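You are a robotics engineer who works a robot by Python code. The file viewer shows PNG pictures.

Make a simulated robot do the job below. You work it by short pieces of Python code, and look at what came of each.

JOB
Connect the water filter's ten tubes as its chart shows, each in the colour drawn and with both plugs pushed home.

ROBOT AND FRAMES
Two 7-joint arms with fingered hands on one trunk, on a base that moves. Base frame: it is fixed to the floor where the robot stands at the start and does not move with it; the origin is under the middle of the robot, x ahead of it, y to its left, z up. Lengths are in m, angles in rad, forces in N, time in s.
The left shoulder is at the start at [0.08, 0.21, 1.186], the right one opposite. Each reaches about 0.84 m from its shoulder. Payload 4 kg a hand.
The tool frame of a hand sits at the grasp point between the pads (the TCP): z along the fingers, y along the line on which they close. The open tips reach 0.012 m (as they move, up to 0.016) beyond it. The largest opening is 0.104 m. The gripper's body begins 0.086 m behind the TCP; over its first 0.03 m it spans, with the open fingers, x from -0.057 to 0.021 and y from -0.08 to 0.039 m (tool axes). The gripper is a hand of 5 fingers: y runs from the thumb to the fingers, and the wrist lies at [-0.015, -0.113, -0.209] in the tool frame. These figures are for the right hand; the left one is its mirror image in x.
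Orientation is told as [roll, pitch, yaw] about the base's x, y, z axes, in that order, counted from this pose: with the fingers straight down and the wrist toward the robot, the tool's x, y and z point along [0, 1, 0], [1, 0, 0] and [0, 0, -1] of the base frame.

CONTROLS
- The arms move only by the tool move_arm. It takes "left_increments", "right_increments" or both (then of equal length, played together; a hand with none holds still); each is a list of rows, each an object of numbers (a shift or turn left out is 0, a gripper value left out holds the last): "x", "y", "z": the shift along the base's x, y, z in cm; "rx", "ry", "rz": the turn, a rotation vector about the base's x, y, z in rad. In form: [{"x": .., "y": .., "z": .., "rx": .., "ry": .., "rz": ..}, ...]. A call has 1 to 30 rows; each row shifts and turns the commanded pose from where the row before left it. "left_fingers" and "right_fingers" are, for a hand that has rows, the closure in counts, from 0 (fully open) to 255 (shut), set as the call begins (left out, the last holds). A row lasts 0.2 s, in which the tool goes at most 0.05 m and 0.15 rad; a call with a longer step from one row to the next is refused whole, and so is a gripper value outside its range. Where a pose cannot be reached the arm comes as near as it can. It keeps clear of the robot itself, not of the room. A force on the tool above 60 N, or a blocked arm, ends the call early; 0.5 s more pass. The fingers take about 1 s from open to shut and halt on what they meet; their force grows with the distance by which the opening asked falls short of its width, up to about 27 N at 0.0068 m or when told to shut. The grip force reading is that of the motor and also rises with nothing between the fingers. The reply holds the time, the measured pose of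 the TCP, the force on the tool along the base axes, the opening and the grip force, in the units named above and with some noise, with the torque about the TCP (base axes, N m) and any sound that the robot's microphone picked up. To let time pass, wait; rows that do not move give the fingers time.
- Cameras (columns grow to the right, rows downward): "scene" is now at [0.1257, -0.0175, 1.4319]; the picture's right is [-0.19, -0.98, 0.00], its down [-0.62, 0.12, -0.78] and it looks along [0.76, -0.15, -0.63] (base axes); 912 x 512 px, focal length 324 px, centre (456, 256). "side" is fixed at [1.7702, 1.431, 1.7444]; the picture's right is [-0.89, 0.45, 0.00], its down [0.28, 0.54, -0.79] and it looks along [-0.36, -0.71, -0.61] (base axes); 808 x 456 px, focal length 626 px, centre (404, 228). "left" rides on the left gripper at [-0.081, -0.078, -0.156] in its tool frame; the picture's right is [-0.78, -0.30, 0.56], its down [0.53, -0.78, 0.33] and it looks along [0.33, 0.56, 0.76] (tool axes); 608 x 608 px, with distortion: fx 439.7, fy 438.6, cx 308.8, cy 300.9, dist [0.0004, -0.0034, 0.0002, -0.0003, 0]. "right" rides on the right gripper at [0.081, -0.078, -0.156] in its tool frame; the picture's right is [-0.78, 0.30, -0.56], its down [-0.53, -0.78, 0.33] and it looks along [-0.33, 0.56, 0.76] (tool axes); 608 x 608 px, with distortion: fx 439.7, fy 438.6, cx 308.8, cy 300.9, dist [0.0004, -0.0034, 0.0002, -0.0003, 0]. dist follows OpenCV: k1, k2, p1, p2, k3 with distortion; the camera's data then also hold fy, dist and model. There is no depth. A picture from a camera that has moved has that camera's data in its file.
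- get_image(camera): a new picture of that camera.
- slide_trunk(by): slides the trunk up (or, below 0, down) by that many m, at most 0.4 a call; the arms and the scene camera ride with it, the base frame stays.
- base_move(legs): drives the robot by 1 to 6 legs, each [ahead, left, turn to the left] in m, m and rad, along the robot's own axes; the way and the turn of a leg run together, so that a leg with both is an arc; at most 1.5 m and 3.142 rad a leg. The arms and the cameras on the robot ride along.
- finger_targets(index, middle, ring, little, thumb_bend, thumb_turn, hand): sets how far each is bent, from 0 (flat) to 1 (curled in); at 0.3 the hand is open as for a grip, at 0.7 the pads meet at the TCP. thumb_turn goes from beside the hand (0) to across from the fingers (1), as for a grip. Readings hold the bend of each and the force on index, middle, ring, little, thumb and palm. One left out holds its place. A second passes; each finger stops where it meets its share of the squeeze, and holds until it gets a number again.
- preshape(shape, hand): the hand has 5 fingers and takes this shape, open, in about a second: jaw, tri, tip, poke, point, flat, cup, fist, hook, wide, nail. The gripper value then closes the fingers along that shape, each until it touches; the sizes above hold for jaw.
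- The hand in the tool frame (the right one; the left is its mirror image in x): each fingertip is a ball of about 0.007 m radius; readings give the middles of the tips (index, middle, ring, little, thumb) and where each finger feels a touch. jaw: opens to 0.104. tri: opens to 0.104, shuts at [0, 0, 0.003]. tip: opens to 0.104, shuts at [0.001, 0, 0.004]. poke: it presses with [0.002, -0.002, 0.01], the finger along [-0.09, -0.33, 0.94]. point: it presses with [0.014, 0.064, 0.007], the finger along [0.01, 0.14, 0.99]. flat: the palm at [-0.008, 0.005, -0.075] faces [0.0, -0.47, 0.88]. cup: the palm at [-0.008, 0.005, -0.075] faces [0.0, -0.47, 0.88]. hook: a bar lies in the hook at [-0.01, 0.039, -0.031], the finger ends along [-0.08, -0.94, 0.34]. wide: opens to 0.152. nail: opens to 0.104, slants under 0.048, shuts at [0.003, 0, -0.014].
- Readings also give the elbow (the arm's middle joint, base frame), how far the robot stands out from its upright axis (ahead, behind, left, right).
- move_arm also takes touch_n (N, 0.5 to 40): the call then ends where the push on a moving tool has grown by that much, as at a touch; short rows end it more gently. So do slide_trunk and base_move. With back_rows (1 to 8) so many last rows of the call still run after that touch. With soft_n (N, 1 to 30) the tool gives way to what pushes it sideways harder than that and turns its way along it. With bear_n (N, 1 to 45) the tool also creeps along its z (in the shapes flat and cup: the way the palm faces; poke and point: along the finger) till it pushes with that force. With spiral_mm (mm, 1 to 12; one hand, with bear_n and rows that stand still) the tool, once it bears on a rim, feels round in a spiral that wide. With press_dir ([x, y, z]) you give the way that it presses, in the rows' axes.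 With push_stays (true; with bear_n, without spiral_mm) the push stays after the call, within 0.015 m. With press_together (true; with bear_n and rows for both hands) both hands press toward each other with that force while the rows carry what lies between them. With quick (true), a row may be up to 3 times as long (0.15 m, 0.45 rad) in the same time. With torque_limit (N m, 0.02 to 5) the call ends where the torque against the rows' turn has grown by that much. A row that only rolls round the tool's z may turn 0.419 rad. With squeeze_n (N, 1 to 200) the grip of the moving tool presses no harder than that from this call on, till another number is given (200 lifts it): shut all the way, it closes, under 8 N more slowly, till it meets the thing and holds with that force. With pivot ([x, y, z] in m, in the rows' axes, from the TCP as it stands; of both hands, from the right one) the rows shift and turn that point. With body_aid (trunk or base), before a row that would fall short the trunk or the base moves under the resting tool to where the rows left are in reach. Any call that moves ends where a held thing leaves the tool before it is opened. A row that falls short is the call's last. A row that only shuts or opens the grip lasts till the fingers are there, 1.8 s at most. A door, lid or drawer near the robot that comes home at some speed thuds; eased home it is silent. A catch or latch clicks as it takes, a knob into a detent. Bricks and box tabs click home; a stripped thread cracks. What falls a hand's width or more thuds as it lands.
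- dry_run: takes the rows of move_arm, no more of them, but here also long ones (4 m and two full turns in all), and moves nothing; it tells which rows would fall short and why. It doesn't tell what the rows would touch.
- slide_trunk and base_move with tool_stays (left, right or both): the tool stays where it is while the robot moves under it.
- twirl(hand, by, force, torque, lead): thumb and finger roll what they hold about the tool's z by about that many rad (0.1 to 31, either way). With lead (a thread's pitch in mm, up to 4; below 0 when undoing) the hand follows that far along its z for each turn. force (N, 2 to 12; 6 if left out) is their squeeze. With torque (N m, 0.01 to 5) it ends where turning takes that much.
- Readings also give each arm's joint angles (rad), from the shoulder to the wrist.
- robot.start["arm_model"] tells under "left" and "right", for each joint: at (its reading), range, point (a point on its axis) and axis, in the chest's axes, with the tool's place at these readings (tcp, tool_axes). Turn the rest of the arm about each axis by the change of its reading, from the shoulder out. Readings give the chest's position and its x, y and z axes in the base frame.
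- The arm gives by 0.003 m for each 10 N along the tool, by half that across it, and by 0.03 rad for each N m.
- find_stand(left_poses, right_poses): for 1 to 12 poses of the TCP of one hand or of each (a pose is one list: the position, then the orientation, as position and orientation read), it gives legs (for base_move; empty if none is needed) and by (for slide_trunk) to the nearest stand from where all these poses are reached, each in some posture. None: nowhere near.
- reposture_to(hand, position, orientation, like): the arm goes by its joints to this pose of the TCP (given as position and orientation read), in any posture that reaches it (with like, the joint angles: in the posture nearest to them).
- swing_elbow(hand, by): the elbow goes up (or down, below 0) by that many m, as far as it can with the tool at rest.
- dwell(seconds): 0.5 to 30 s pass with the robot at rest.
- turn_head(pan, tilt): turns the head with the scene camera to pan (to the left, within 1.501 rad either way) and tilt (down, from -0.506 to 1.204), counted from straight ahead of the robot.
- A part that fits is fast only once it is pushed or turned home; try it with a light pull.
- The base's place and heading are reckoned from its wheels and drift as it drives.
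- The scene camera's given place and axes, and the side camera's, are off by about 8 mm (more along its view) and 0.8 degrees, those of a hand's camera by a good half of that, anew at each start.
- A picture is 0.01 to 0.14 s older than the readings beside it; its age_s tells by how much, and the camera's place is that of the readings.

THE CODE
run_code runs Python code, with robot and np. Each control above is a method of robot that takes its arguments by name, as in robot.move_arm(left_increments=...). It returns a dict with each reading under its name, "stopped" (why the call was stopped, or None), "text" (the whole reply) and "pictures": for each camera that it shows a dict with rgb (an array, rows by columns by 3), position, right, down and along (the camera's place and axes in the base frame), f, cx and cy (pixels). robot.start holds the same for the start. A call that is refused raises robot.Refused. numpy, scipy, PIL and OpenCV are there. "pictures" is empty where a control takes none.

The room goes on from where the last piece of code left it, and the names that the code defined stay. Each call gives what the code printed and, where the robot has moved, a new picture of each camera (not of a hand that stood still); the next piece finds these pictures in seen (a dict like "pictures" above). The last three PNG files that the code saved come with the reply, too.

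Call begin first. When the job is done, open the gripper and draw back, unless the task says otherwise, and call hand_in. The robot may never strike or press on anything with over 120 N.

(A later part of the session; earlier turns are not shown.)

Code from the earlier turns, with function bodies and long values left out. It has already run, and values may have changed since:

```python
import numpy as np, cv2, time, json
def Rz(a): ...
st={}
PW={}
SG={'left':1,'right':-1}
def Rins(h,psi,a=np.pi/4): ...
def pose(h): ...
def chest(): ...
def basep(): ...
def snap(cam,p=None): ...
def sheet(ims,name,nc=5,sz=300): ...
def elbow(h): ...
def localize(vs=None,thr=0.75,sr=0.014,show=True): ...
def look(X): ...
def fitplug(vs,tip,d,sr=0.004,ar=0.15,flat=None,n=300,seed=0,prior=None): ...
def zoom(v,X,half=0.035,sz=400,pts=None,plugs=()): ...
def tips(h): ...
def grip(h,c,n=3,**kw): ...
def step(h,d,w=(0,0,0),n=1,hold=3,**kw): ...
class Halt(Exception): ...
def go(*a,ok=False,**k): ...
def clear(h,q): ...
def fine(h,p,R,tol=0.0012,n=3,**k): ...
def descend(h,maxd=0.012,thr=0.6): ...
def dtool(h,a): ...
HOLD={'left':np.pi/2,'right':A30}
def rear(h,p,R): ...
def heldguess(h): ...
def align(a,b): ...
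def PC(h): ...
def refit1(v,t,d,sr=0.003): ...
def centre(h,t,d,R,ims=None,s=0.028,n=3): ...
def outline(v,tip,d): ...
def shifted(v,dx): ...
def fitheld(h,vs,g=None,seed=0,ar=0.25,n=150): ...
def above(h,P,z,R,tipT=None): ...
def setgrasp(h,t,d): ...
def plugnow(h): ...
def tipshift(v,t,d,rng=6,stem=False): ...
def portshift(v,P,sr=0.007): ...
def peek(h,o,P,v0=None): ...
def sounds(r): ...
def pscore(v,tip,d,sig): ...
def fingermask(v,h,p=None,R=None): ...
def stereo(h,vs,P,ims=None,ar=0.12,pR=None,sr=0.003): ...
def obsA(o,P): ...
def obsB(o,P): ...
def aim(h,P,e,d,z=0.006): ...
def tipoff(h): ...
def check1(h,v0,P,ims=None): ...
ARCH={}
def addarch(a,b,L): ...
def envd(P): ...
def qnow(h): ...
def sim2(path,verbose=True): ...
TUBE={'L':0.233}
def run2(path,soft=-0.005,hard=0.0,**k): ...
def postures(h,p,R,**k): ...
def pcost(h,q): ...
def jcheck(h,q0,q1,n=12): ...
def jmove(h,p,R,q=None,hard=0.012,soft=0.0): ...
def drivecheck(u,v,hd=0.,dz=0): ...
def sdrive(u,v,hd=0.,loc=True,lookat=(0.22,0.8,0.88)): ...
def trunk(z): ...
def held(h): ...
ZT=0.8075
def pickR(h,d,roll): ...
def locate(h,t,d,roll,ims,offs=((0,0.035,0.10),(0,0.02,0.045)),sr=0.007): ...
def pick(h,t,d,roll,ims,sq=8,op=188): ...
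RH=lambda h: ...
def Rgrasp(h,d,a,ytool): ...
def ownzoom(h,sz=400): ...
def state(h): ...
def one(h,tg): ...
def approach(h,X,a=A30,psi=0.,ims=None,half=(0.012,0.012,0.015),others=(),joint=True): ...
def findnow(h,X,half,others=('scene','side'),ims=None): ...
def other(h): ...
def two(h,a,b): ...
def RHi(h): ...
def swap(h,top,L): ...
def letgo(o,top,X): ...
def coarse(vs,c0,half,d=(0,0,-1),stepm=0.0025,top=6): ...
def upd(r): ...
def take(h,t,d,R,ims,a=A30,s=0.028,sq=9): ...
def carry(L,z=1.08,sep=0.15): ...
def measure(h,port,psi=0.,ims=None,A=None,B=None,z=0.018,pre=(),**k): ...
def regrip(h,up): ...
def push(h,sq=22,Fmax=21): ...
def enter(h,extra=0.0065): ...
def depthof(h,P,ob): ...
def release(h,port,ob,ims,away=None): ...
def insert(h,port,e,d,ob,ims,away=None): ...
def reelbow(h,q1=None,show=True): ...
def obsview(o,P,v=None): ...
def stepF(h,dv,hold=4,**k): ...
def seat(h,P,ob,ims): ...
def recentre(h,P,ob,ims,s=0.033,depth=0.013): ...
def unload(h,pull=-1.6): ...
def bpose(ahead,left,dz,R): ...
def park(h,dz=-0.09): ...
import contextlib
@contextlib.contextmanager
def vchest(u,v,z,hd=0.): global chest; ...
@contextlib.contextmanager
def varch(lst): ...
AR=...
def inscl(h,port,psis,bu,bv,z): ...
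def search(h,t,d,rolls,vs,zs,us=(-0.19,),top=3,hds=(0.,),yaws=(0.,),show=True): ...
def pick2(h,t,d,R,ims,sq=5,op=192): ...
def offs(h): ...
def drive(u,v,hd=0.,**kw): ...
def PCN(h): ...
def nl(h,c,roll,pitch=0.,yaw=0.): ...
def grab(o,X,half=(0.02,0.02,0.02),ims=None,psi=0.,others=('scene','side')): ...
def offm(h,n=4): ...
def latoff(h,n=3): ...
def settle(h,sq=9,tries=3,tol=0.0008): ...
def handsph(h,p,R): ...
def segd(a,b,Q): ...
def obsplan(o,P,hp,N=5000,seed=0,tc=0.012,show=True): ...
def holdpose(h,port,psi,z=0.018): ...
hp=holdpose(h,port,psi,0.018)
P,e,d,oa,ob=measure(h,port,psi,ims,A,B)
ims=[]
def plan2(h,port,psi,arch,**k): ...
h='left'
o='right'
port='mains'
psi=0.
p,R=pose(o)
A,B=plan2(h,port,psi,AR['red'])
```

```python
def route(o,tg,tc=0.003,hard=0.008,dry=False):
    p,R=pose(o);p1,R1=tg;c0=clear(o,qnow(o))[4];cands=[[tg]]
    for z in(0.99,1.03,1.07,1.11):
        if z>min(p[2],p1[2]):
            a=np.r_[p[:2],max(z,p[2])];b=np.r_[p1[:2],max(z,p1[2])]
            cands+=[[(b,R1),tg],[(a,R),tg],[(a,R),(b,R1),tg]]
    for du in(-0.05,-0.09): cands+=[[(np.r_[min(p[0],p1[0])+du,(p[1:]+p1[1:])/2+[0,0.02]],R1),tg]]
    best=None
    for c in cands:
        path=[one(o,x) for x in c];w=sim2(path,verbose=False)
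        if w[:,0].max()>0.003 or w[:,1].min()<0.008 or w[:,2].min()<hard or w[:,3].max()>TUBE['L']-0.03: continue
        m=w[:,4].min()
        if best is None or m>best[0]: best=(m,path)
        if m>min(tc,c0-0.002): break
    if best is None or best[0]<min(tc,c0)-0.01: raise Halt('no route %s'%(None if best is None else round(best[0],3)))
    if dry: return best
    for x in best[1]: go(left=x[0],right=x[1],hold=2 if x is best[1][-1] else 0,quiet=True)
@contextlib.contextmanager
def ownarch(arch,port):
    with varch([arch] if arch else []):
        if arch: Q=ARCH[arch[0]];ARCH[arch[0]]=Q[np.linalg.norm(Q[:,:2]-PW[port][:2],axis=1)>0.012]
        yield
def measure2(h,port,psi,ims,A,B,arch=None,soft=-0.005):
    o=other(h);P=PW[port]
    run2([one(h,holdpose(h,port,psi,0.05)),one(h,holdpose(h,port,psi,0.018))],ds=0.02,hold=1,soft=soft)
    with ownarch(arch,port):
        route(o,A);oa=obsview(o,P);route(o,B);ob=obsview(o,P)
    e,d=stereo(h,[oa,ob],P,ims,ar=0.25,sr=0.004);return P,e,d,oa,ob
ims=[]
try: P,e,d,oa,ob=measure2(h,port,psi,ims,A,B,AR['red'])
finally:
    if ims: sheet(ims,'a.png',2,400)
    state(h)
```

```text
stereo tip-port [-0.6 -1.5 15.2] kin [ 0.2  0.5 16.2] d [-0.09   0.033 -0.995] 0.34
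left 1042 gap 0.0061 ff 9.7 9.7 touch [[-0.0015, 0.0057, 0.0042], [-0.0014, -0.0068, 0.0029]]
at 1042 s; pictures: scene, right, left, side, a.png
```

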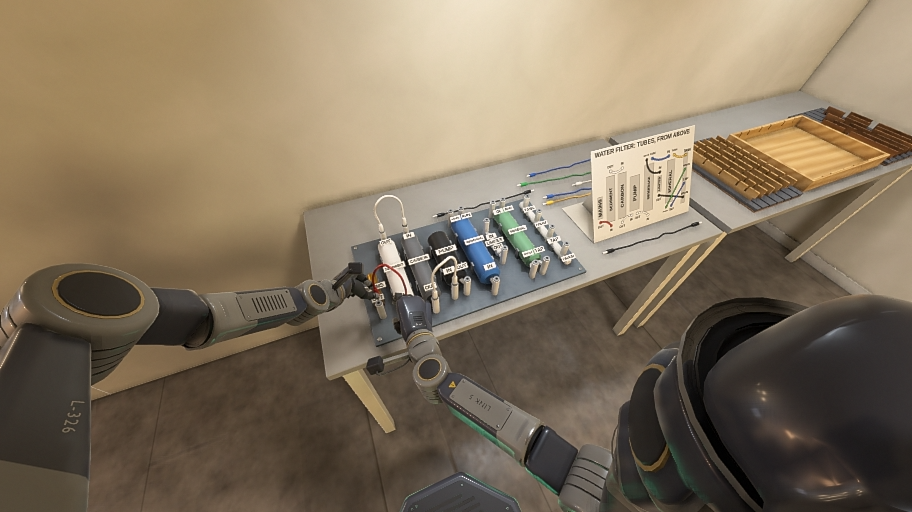

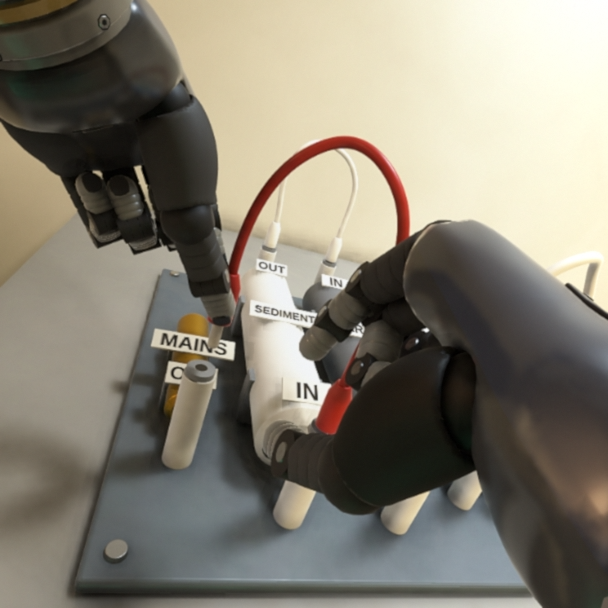

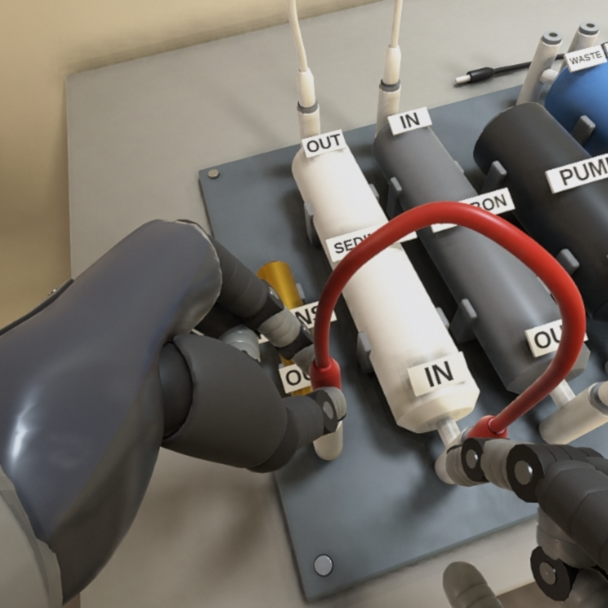

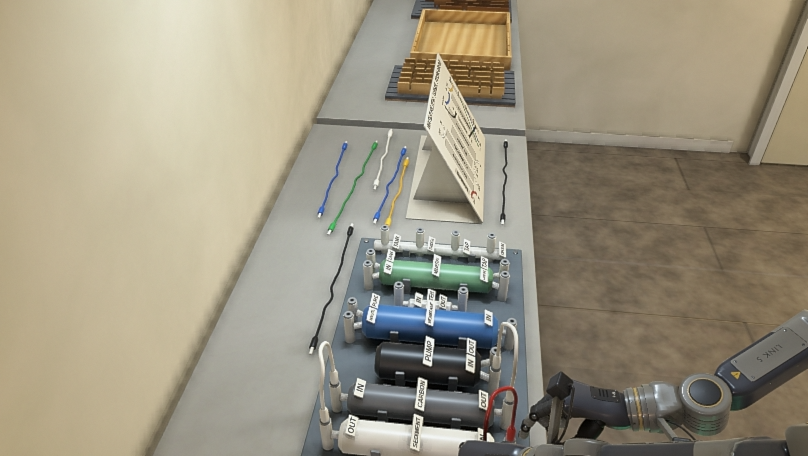

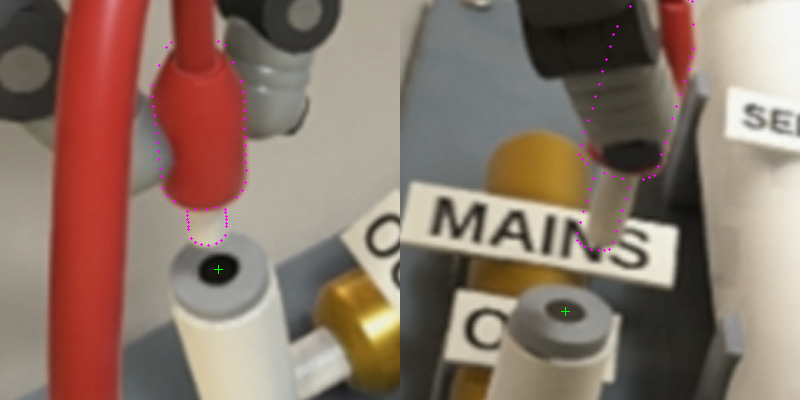

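```python
ims=[]
try: insert(h,port,e,d,ob,ims)
finally: sheet(ims,'a.png',4,400)
addarch(*AR['red'])
```

```text
aimed [-0.9  1.   5.6]
 check side/up mm [ 2.6 -1. ] offset [-1.3 -1.6  5.6]
Traceback (most recent call last):
  File "code123", line 2, in <module>
    try: insert(h,port,e,d,ob,ims)
         ~~~~~~^^^^^^^^^^^^^^^^^^^
  File "code79", line 35, in insert
    if abs(y[0])>2.2: raise Halt('check disagrees')
                      ^^^^^^^^^^^^^^^^^^^^^^^^^^^^^
Halt: check disagrees
at 1046 s; pictures: scene, left, side, a.png
```

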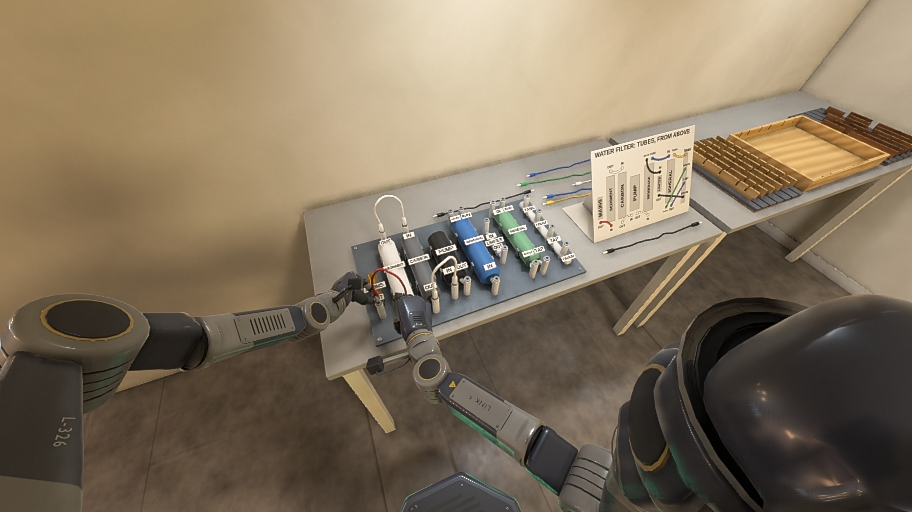

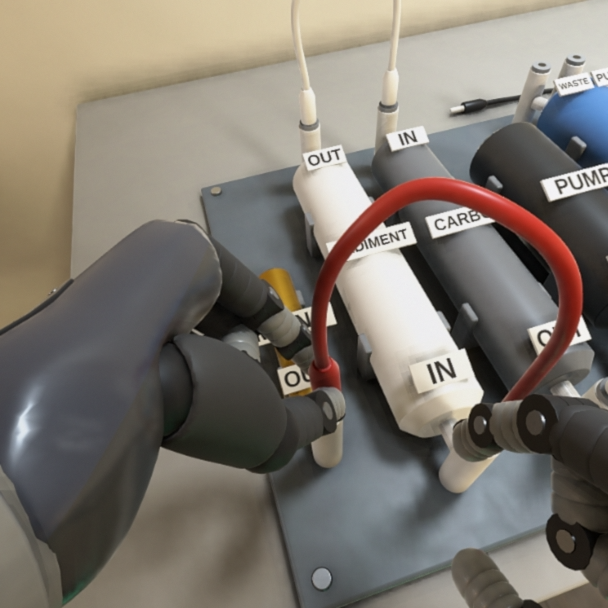

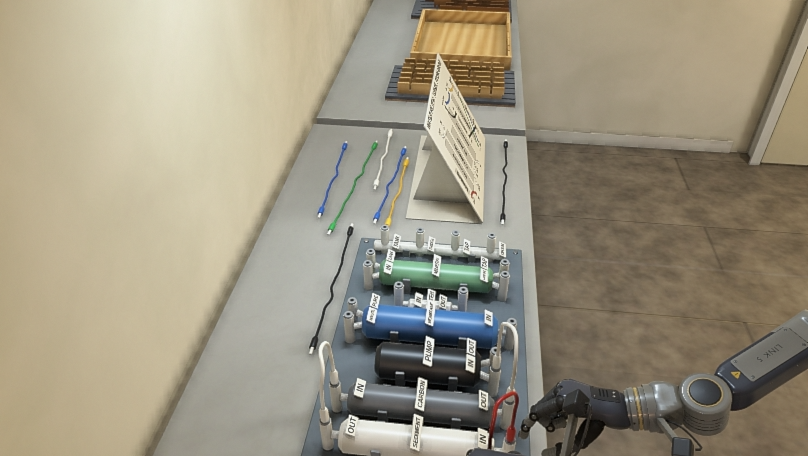

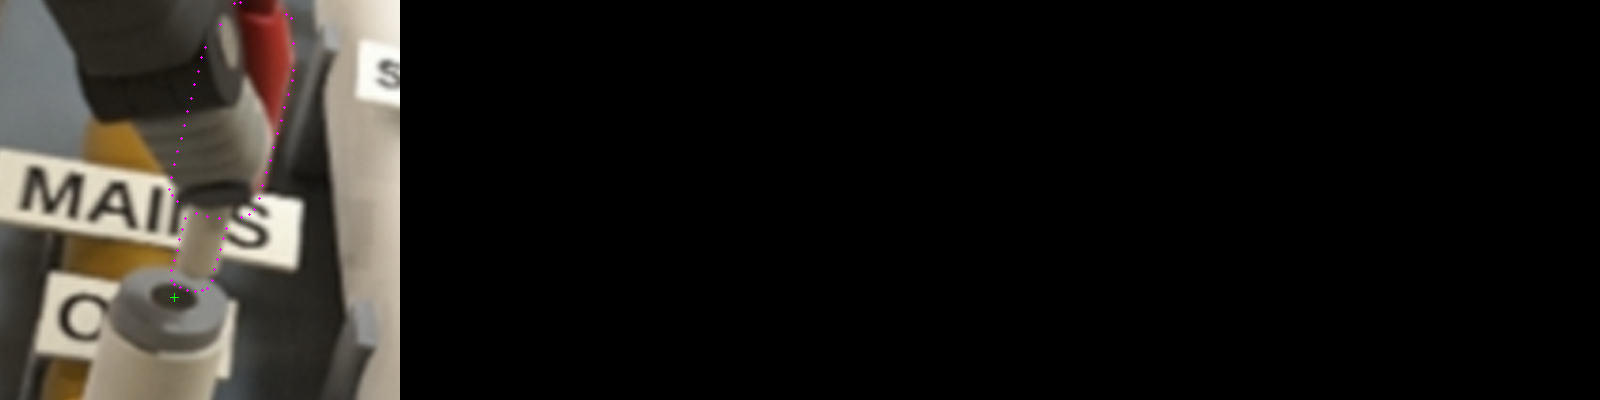

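```python
def finish(h,port,ob,ims,away=None):
    P=PW[port]
    for i in range(3):
        im=[];y=check1(h,ob,P,im);o_=tipoff(h)
        if abs(y[0])<2.2 and np.linalg.norm(o_[:2])<0.0016: break
        if i==2: ims+=im;raise Halt('check disagrees')
        step(h,np.r_[-0.8*o_[:2],0],hold=3)
    ims+=im
    if not enter(h):
        ims.append(peek(h,other(h),P,ob));step(h,(0,0,0.007),n=3);raise Halt('on the rim')
    if not seat(h,P,ob,ims): raise Halt('no snap')
    release(h,port,ob,ims,away)
def insert(h,port,e,d,ob,ims,away=None):
    aim(h,PW[port],e,d);finish(h,port,ob,ims,away)
ims=[]
try: finish(h,port,ob,ims)
finally: sheet(ims,'a.png',4,400)
addarch(*AR['red'])
```

```text
check side/up mm [ 0.2 -1. ] offset [-1.3 -1.7  5.6]
 check side/up mm [-1.  -0.2] offset [1.9 0.1 6. ]
 check side/up mm [ 0.2 -1.4] offset [-1.4  0.2  6. ]
 enter [([-1, 0, 3], -0.2), ([-2, -1, 2], -0.2), ([-1, 2, 1], -0.3), ([2, -1, -1], -0.2), ([0, -1, -2], -0.0), ([-1, -1, -3], 0.6), ([0, -1, -4], 0.1), ([0, 1, -6], 1.7), ([1, 2, -8], 3.2), ([1, 1, -9], 4.8), ([0, 1, -10], 3.5), ([1, 1, -11], 3.2), ([1, 1, -11], 6.0), ([1, 1, -13], 7.6)]
 recentre [1.6, 0.2]
 grip 20.2 [[-0.0029, 0.0062, 0.0041], [0.0003, -0.0069, 0.0031]]
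 push [([0, -3, -10], [0, 0, 3], 20), ([1, -2, -9], [-1, 0, 5], 21), ([2, -2, -11], [-2, 1, 8], 21), ([0, -2, -12], [-2, 1, 11], 21), ([1, -2, -11], [-1, 1, 12], 22), ([2, -3, -12], [-3, 1, 14], 21), ([1, -2, -17], [-1, 1, 10], 22)] ['heard: snap']
 unload [7.6, 6.0, 2.1, -0.1]
at 1085 s; pictures: scene, left, side, a.png
```

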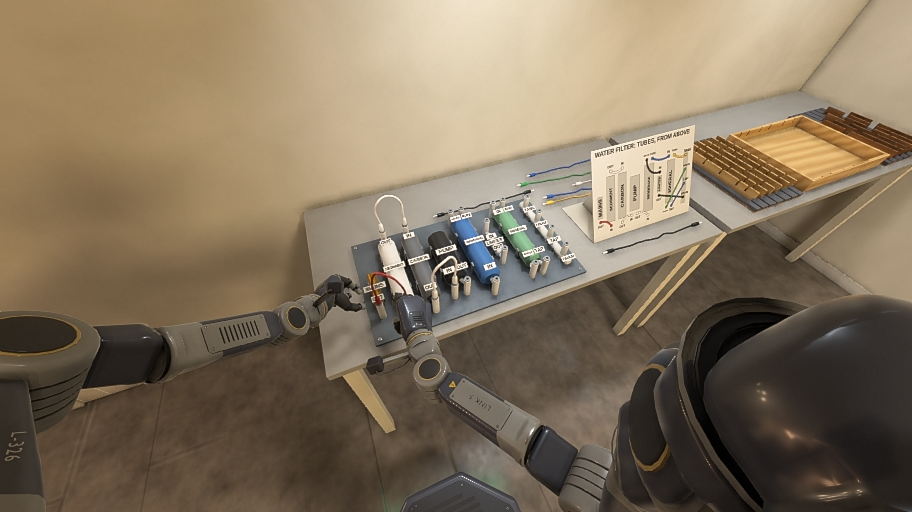

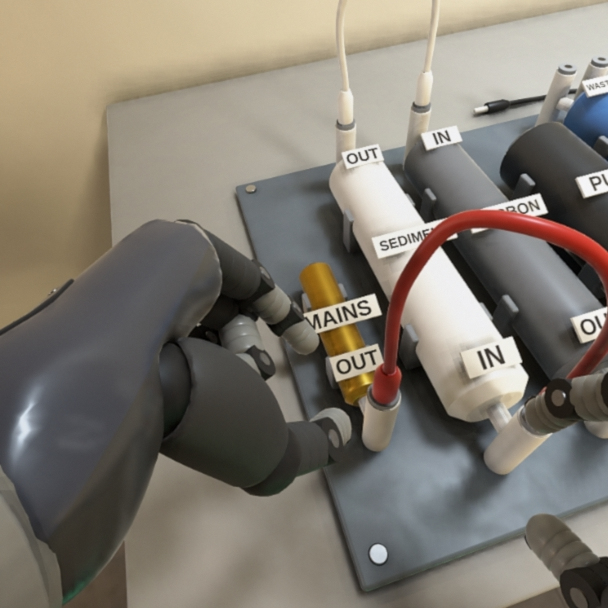

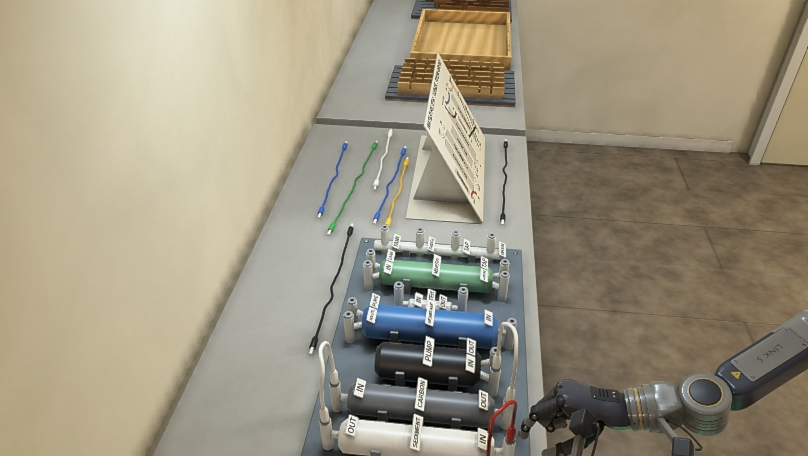

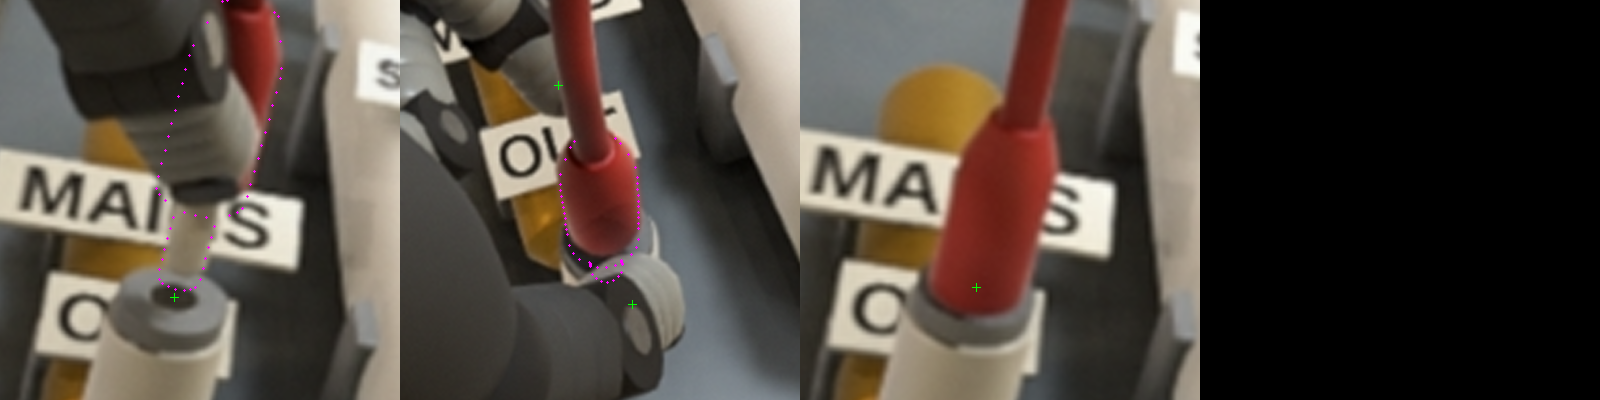

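```python
def retreat(dz=-0.05):
    for hh in SG:
        p,R=pose(hh)
        if p[2]<1.09:
            best=None
            for off in((0,0),(-0.04,0),(0,SG[hh]*0.04),(-0.04,SG[hh]*0.04),(0.03,0),(0.03,SG[hh]*0.04),(0,-SG[hh]*0.02)):
                path=[one(hh,(p+[off[0],off[1],0.03],R)),one(hh,(np.r_[p[:2]+off,1.10],R))];w=sim2(path,verbose=False)
                if w[:,0].max()>0.003 or w[:,1].min()<0.005 or w[:,2].min()<0.005: continue
                if best is None or w[:,4].min()>best[0]+0.003: best=(w[:,4].min(),path)
            if best is None: raise Halt('no retreat')
            for x in best[1]: go(left=x[0],right=x[1],quiet=True)
    for hh in SG: park(hh,dz)
retreat(0.0)
sdrive(-0.165,0.53,-0.4,lookat=(0.25,0.7,0.88));trunk(1.22);localize();print(basep(),chest()[0])
h='left';dw=np.array([0.0,1,0]);R=Rz(-0.3)@pickR(h,dw,0.5)
jmove(h,np.array([0.45,0.50,1.0]),R);print(qnow(h).round(2),clear(h,qnow(h)).round(3))
G=np.array([0.411,0.345,ZT])-0.028*dw
sim2([one(h,(G+[0.02,0.05,0.09],R)),one(h,(G+[0.005,0.02,0.045],R)),one(h,(G-R@PC(h),R))])
```

```text
posture differs left [ 1.648  1.756 -1.007  2.035  1.772 -1.009  0.616] [ 1.14  1.26 -0.51  2.03  1.31 -1.72  0.59]
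posture differs right [ 1.567  1.66  -0.939  2.035  1.686 -1.131  0.642] [ 1.12  1.25 -0.52  2.02  1.3  -1.71  0.59]
loc 11 [ 0.002   0.0108 -0.0031] med px 0.1 out 0
base [-0.1776  0.5165 -0.4022] chest z 1.391
loc 11 [-0.0002  0.     -0.0004] med px 0.11 out 0
[-0.1773  0.5165 -0.4018] [-0.1756  0.5143  1.2223]
[ 0.74  0.79 -0.62  1.57  0.82 -1.44  0.4 ] [0.129 0.043 0.135 0.162 0.164]
ik 0.0000 arms 0.373 tab/filt/chart/wall/tubes [0.099 0.035 0.034 0.165 0.162] span 0.000
ik 0.0000 arms 0.361 tab/filt/chart/wall/tubes [0.054 0.024 0.017 0.186 0.197] span 0.000
ik 0.0000 arms 0.365 tab/filt/chart/wall/tubes [0.012 0.018 0.022 0.195 0.21 ] span 0.000
at 1114 s; pictures: scene, right, left, side
```

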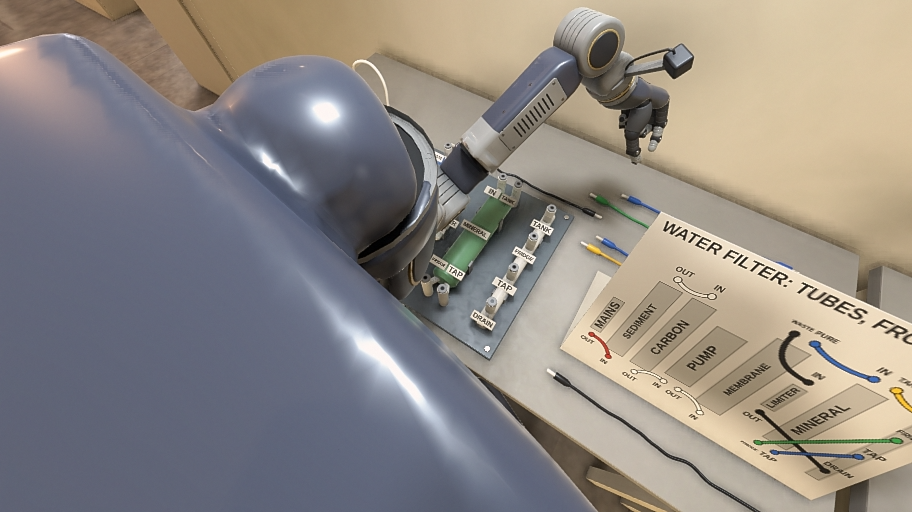

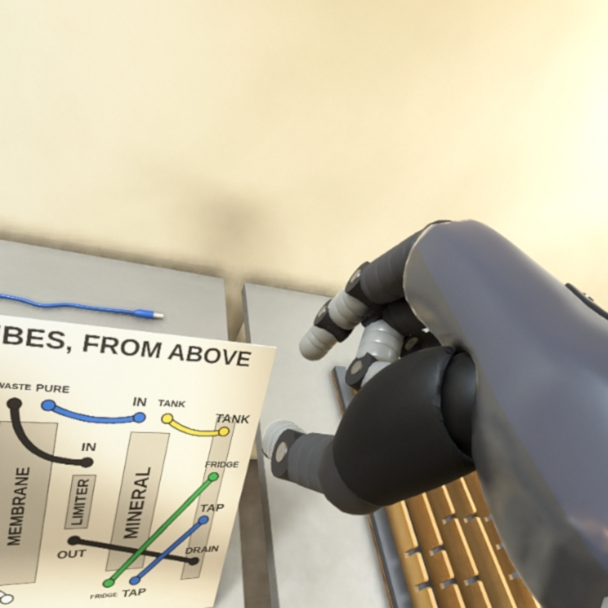

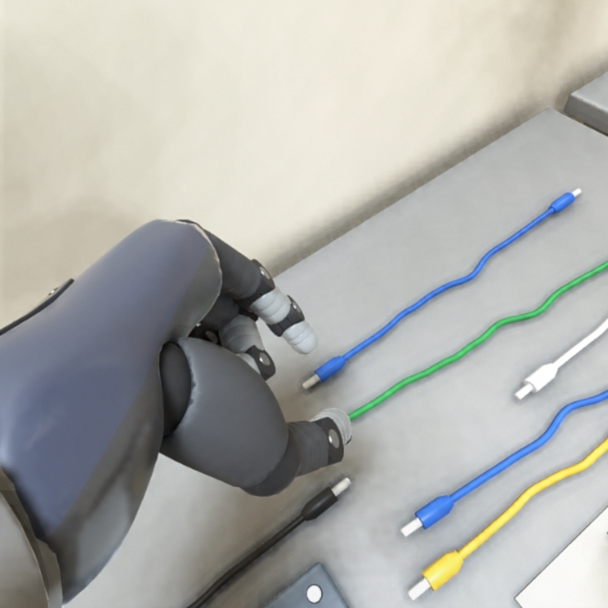

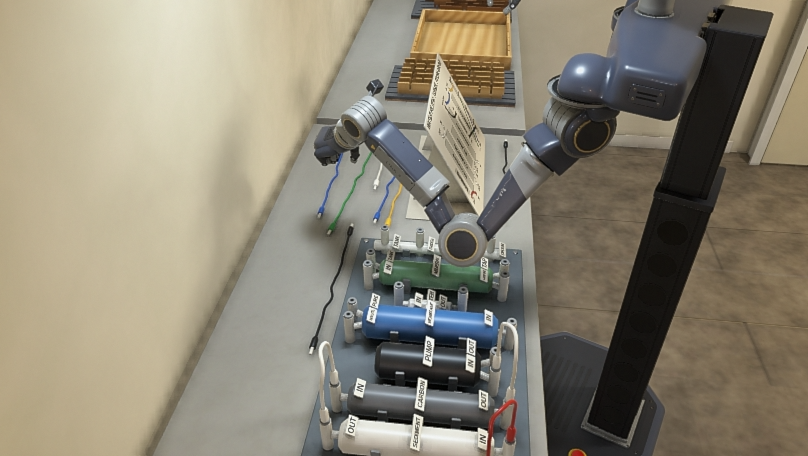

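```python
upd(robot.swing_elbow(hand='left',by=0.09));print(elbow(h),qnow(h).round(2))
R=Rz(-0.38)@pickR(h,dw,0.55)
path=[one(h,(G+[0.02,0.06,0.09],R)),one(h,(G+[0.005,0.025,0.04],R))]
w=sim2(path+[one(h,(G-R@PC(h),R))])
def locate2(h,t,d,R,ims,offs,sr=0.007,hard=0.0,soft=-0.005):
    t=np.array([t[0],t[1],0.806]);d=np.array(d,float);d/=np.linalg.norm(d);pv=[]
    for o in offs:
        run2([one(h,(t-0.028*d+np.array(o)-R@(PCN(h) if st[h+'_shape']=='nail' else PC(h)),R))],hold=2,ds=0.02,hard=hard,soft=soft);pv.append(snap(h))
    t,d,s=fitplug(pv,t,d,sr=sr,ar=0.2,n=700,prior=lambda tt,dd:0.0015*((tt[2]-0.806)/0.001)**2+0.004*(dd[2]/0.04)**2);print('lying plug',t,d,round(s,2))
    ims+=[zoom(v,t-0.022*d,plugs=[(t,d)]) for v in pv];return t,d
ims=[]
if w[:,2].min()>0.008:
    t,d=locate2(h,(0.411,0.345),dw,R,ims,((0.02,0.06,0.09),(0.005,0.025,0.04)),hard=0.02);print(clear(h,qnow(h)).round(3));sheet(ims,'a.png',2,400)
```

```text
[0.1852 0.8535 1.0807] [ 1.06  1.14 -1.25  1.57  1.19 -1.07  0.64]
ik 0.0000 arms 0.394 tab/filt/chart/wall/tubes [0.097 0.065 0.052 0.163 0.12 ] span 0.000
ik 0.0000 arms 0.380 tab/filt/chart/wall/tubes [0.047 0.041 0.042 0.182 0.175] span 0.000
ik 0.0000 arms 0.380 tab/filt/chart/wall/tubes [0.009 0.031 0.042 0.191 0.196] span 0.000
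lying plug [0.4114 0.3388 0.8064] [-0.0168  0.9992  0.0372] 0.41
[0.051 0.076 0.04  0.189 0.18 ]
at 1119 s; pictures: scene, left, side, a.png
```

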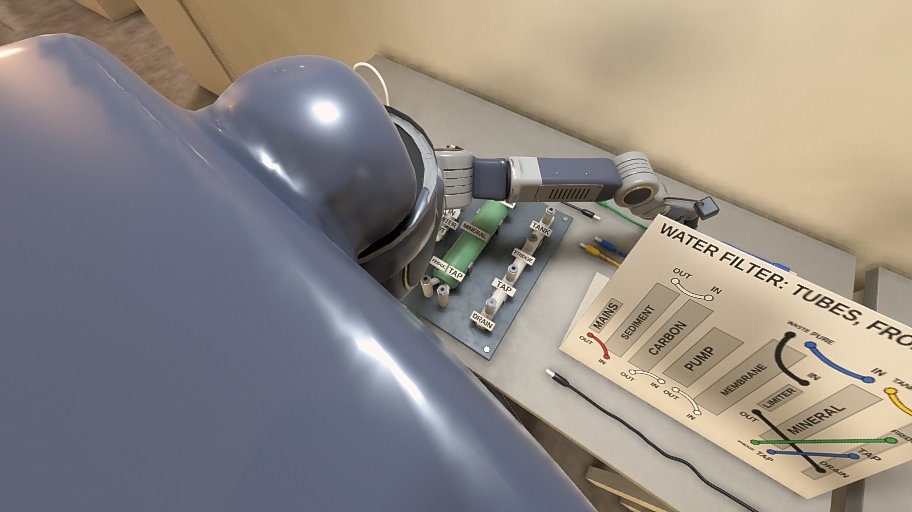

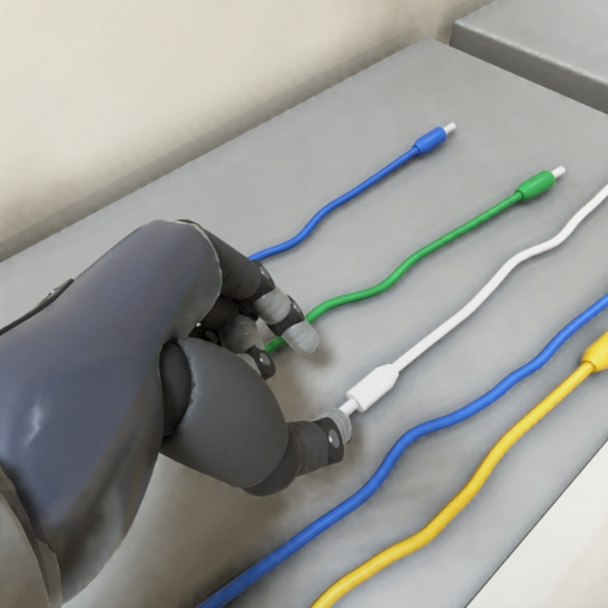

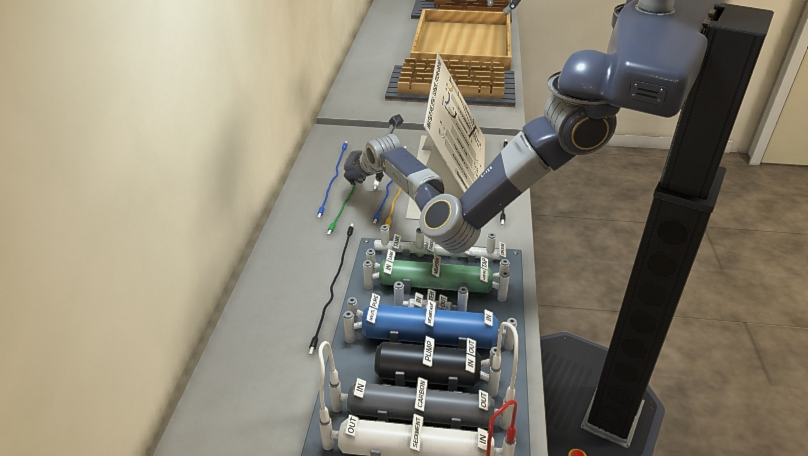

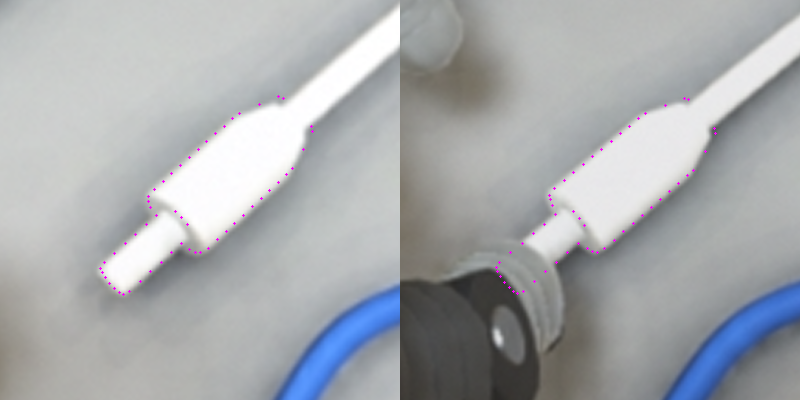

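```python
def pick2(h,t,d,R,ims,sq=5,op=194,s=0.028):
    nail=st[h+'_shape']=='nail';pcx=PCN(h) if nail else PC(h)
    G=t-s*d;G[2]=0.806;grip(h,op)
    fine(h,G+[0,0,0.02]-R@pcx,R,ds=0.01,n=2)
    fine(h,G+[0,0,0.0075 if nail else 0.009]-R@pcx,R,ds=0.005,tol=0.001)
    if not descend(h,0.016): raise Halt('no table touch')
    e=(pose(h)[0]+pose(h)[1]@pcx-G)*1000
    print('touch at',e.round(1),st[h+'_finger forces'],st.get(h+'_touch'))
    ims.append(zoom(snap(h),G,plugs=[(t,d)],pts=tips(h)[[0,4]]))
    if e[2]>(3.5 if nail else 7.5): raise Halt('touch too high')
    if nail: grip(h,op,n=3,bear_n=3,press_dir=[0,0,-1])
    r=grip(h,255,n=8,squeeze_n=sq,bear_n=3 if nail else 2,press_dir=[0,0,-1]);state(h)
    step(h,(0,0,0.016),n=2)
    if nail and st[h+'_finger_gap']>0.003: grip(h,255,n=3,squeeze_n=8)
    state(h);print(offs(h))
    ims.append(zoom(snap(h),pose(h)[0]+pose(h)[1]@pcx,pts=tips(h)[[0,4]]))
    if min(st[h+'_finger forces'][0],st[h+'_finger forces'][4])<1.2 or st[h+'_finger_gap']<0.003: raise Halt('not held')
    HOLD[h]=np.pi/2
R=Rz(-0.3)@pickR(h,np.array([0,1.,0]),0.52);sim2([one(h,(t-0.028*d-R@PC(h),R))])
ims=[]
try: pick2(h,t,d,R,ims)
finally: sheet(ims,'a.png',2,400)
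for x in((0.425,0.38,0.835),(0.46,0.46,0.84)):
    run2([one(h,(x,R))],ds=0.015);state(h)
```

```text
ik 0.0000 arms 0.370 tab/filt/chart/wall/tubes [0.009 0.046 0.026 0.191 0.195] span 0.000
touch at [ 0.7 -0.9  4.5] [0.1, 0.0, 0.0, 0.0, 1.2, 0.0] [None, None, None, None, [0.0051, -0.0217, 0.0126]]
left 1130 gap 0.0051 ff 4.9 5.1 touch [[-0.0012, 0.0058, 0.0063], [0.0007, -0.0077, 0.0056]]
left 1132 gap 0.0048 ff 4.1 4.2 touch [[-0.0012, 0.0059, 0.0059], [0.0013, -0.0069, 0.0038]]
[0.7 0.6 0.6]
left 1134 gap 0.0028 ff 4.1 4.1 touch [[-0.0006, 0.0057, 0.0056], [0.0007, -0.0068, 0.0051]]
left 1136 gap 0.0028 ff 4.0 4.1 touch [[-0.0014, 0.0061, 0.0058], [0.0009, -0.0066, 0.005]]
at 1136 s; pictures: scene, left, side, a.png
```

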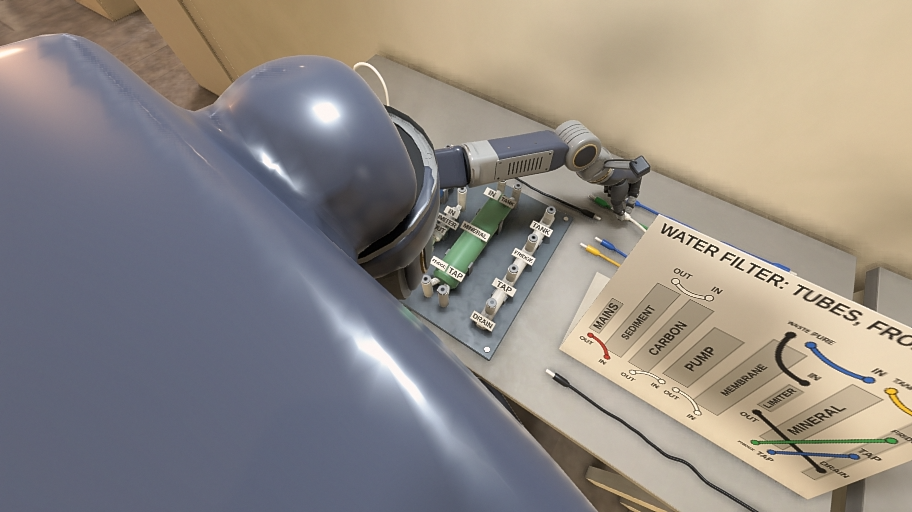

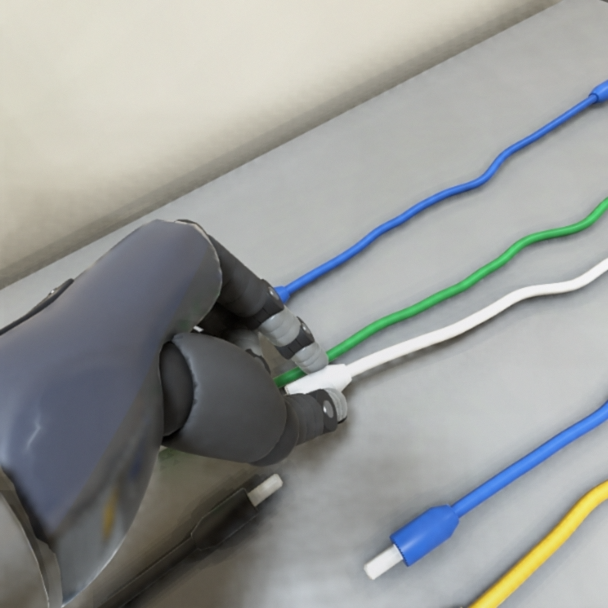

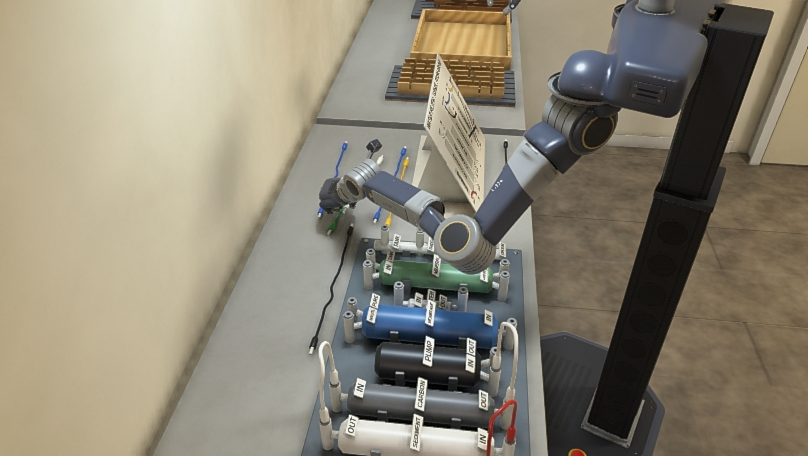

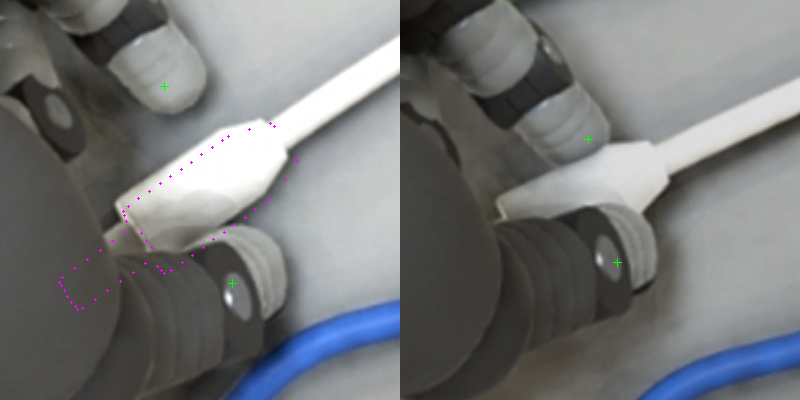

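```python
upd(robot.swing_elbow(hand='left',by=0.06));print(clear(h,qnow(h)).round(3))
for x in((0.505,0.55,0.838),(0.53,0.63,0.83)):
    run2([one(h,(x,R))],ds=0.015,hard=0.012);state(h)
step(h,(0,0,-0.015),n=3);grip(h,185,n=3);HOLD[h]=None;step(h,(0,0,0.05),n=3)
v=snap(h);sheet([zoom(v,(0.525,0.62,0.806),half=0.06)],'a.png',1,500)
c=pose(h)[0];print(clear(h,qnow(h)).round(3))
```

```text
[0.043 0.04  0.089 0.152 0.132]
off left 0.0042 0.002 [0.5048 0.5529 0.835 ]
left 1139 gap 0.0028 ff 4.0 4.0 touch [[-0.0011, 0.0055, 0.0052], [0.0018, -0.0064, 0.0054]]
left 1141 gap 0.0028 ff 4.0 4.0 touch [[-0.0013, 0.0063, 0.006], [0.0013, -0.0069, 0.005]]
[0.071 0.097 0.241 0.081 0.099]
at 1145 s; pictures: scene, left, side, a.png
```

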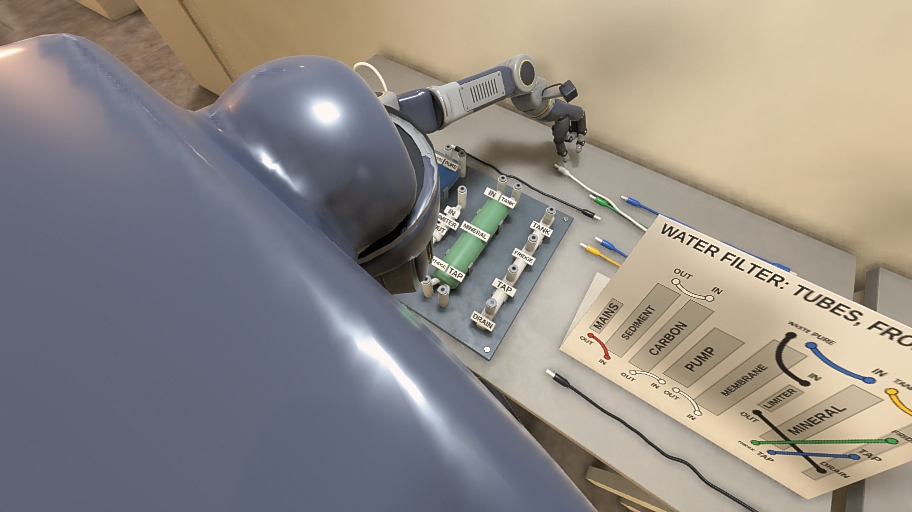

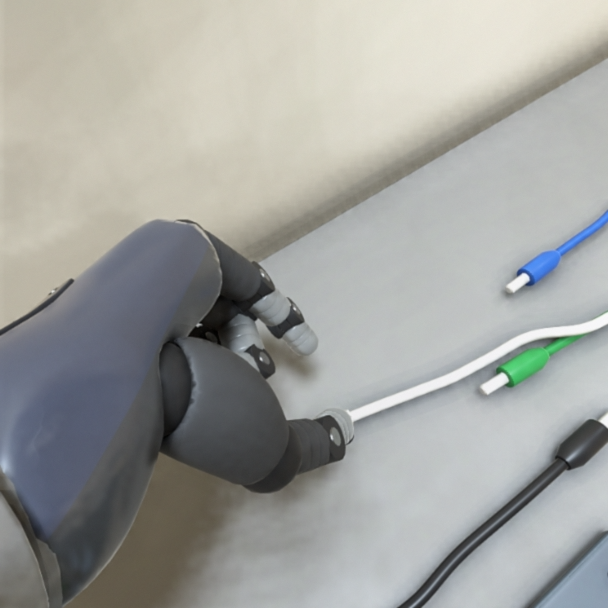

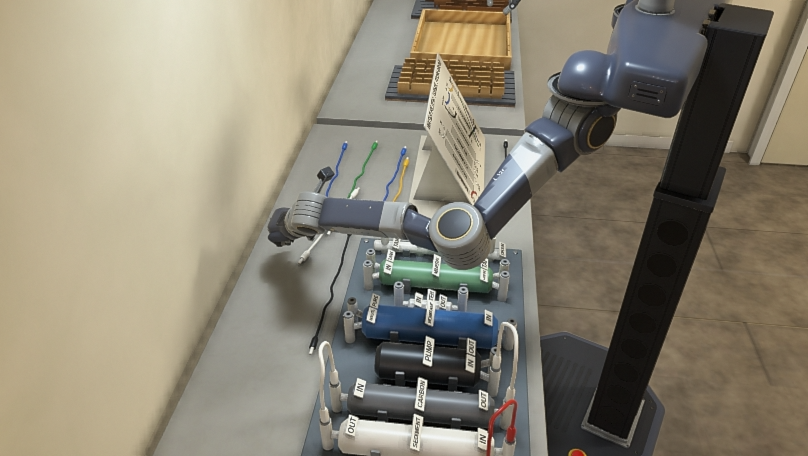

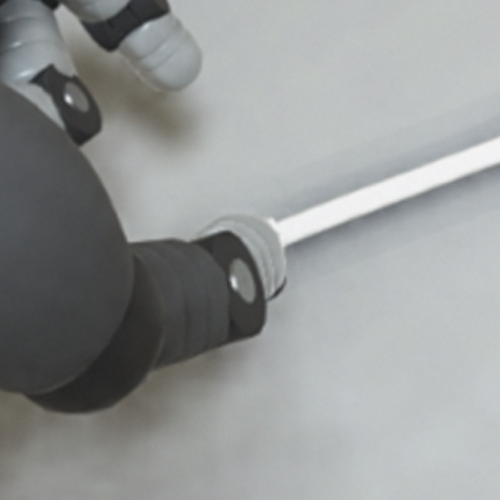

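```python
p,R=pose(h);run2([one(h,(p+[-0.02,0,0.1],R))]);trunk(1.30)
drive(-0.17,0.56,0,tool_stays='left');look((0.25,0.75,0.88));localize()
d=np.array([0.3,0.954,0]);t=np.array([0.53,0.628,0.806])+0.028*d;R=pickR(h,d,0.)
jmove(h,t-0.028*d+[0,0.03,0.12],R)
upd(robot.preshape(shape='nail',hand=h));grip(h,194,n=3)
ims=[];t,d=locate2(h,t,d,R,ims,((0,0.035,0.10),(0,0.02,0.045)),sr=0.009);sheet(ims,'a.png',2,400);print(qnow(h).round(2),clear(h,qnow(h)).round(3))
```

```text
loc 12 [-0.0004  0.0004  0.0021] med px 0.09 out 0
lying plug [0.5353 0.6538 0.8081] [ 0.2642  0.9643 -0.0185] 0.36
[ 0.08  1.1  -1.52  0.39  1.27 -0.52  0.09] [0.046 0.087 0.186 0.083 0.187]
at 1161 s; pictures: scene, right, left, side, a.png
```

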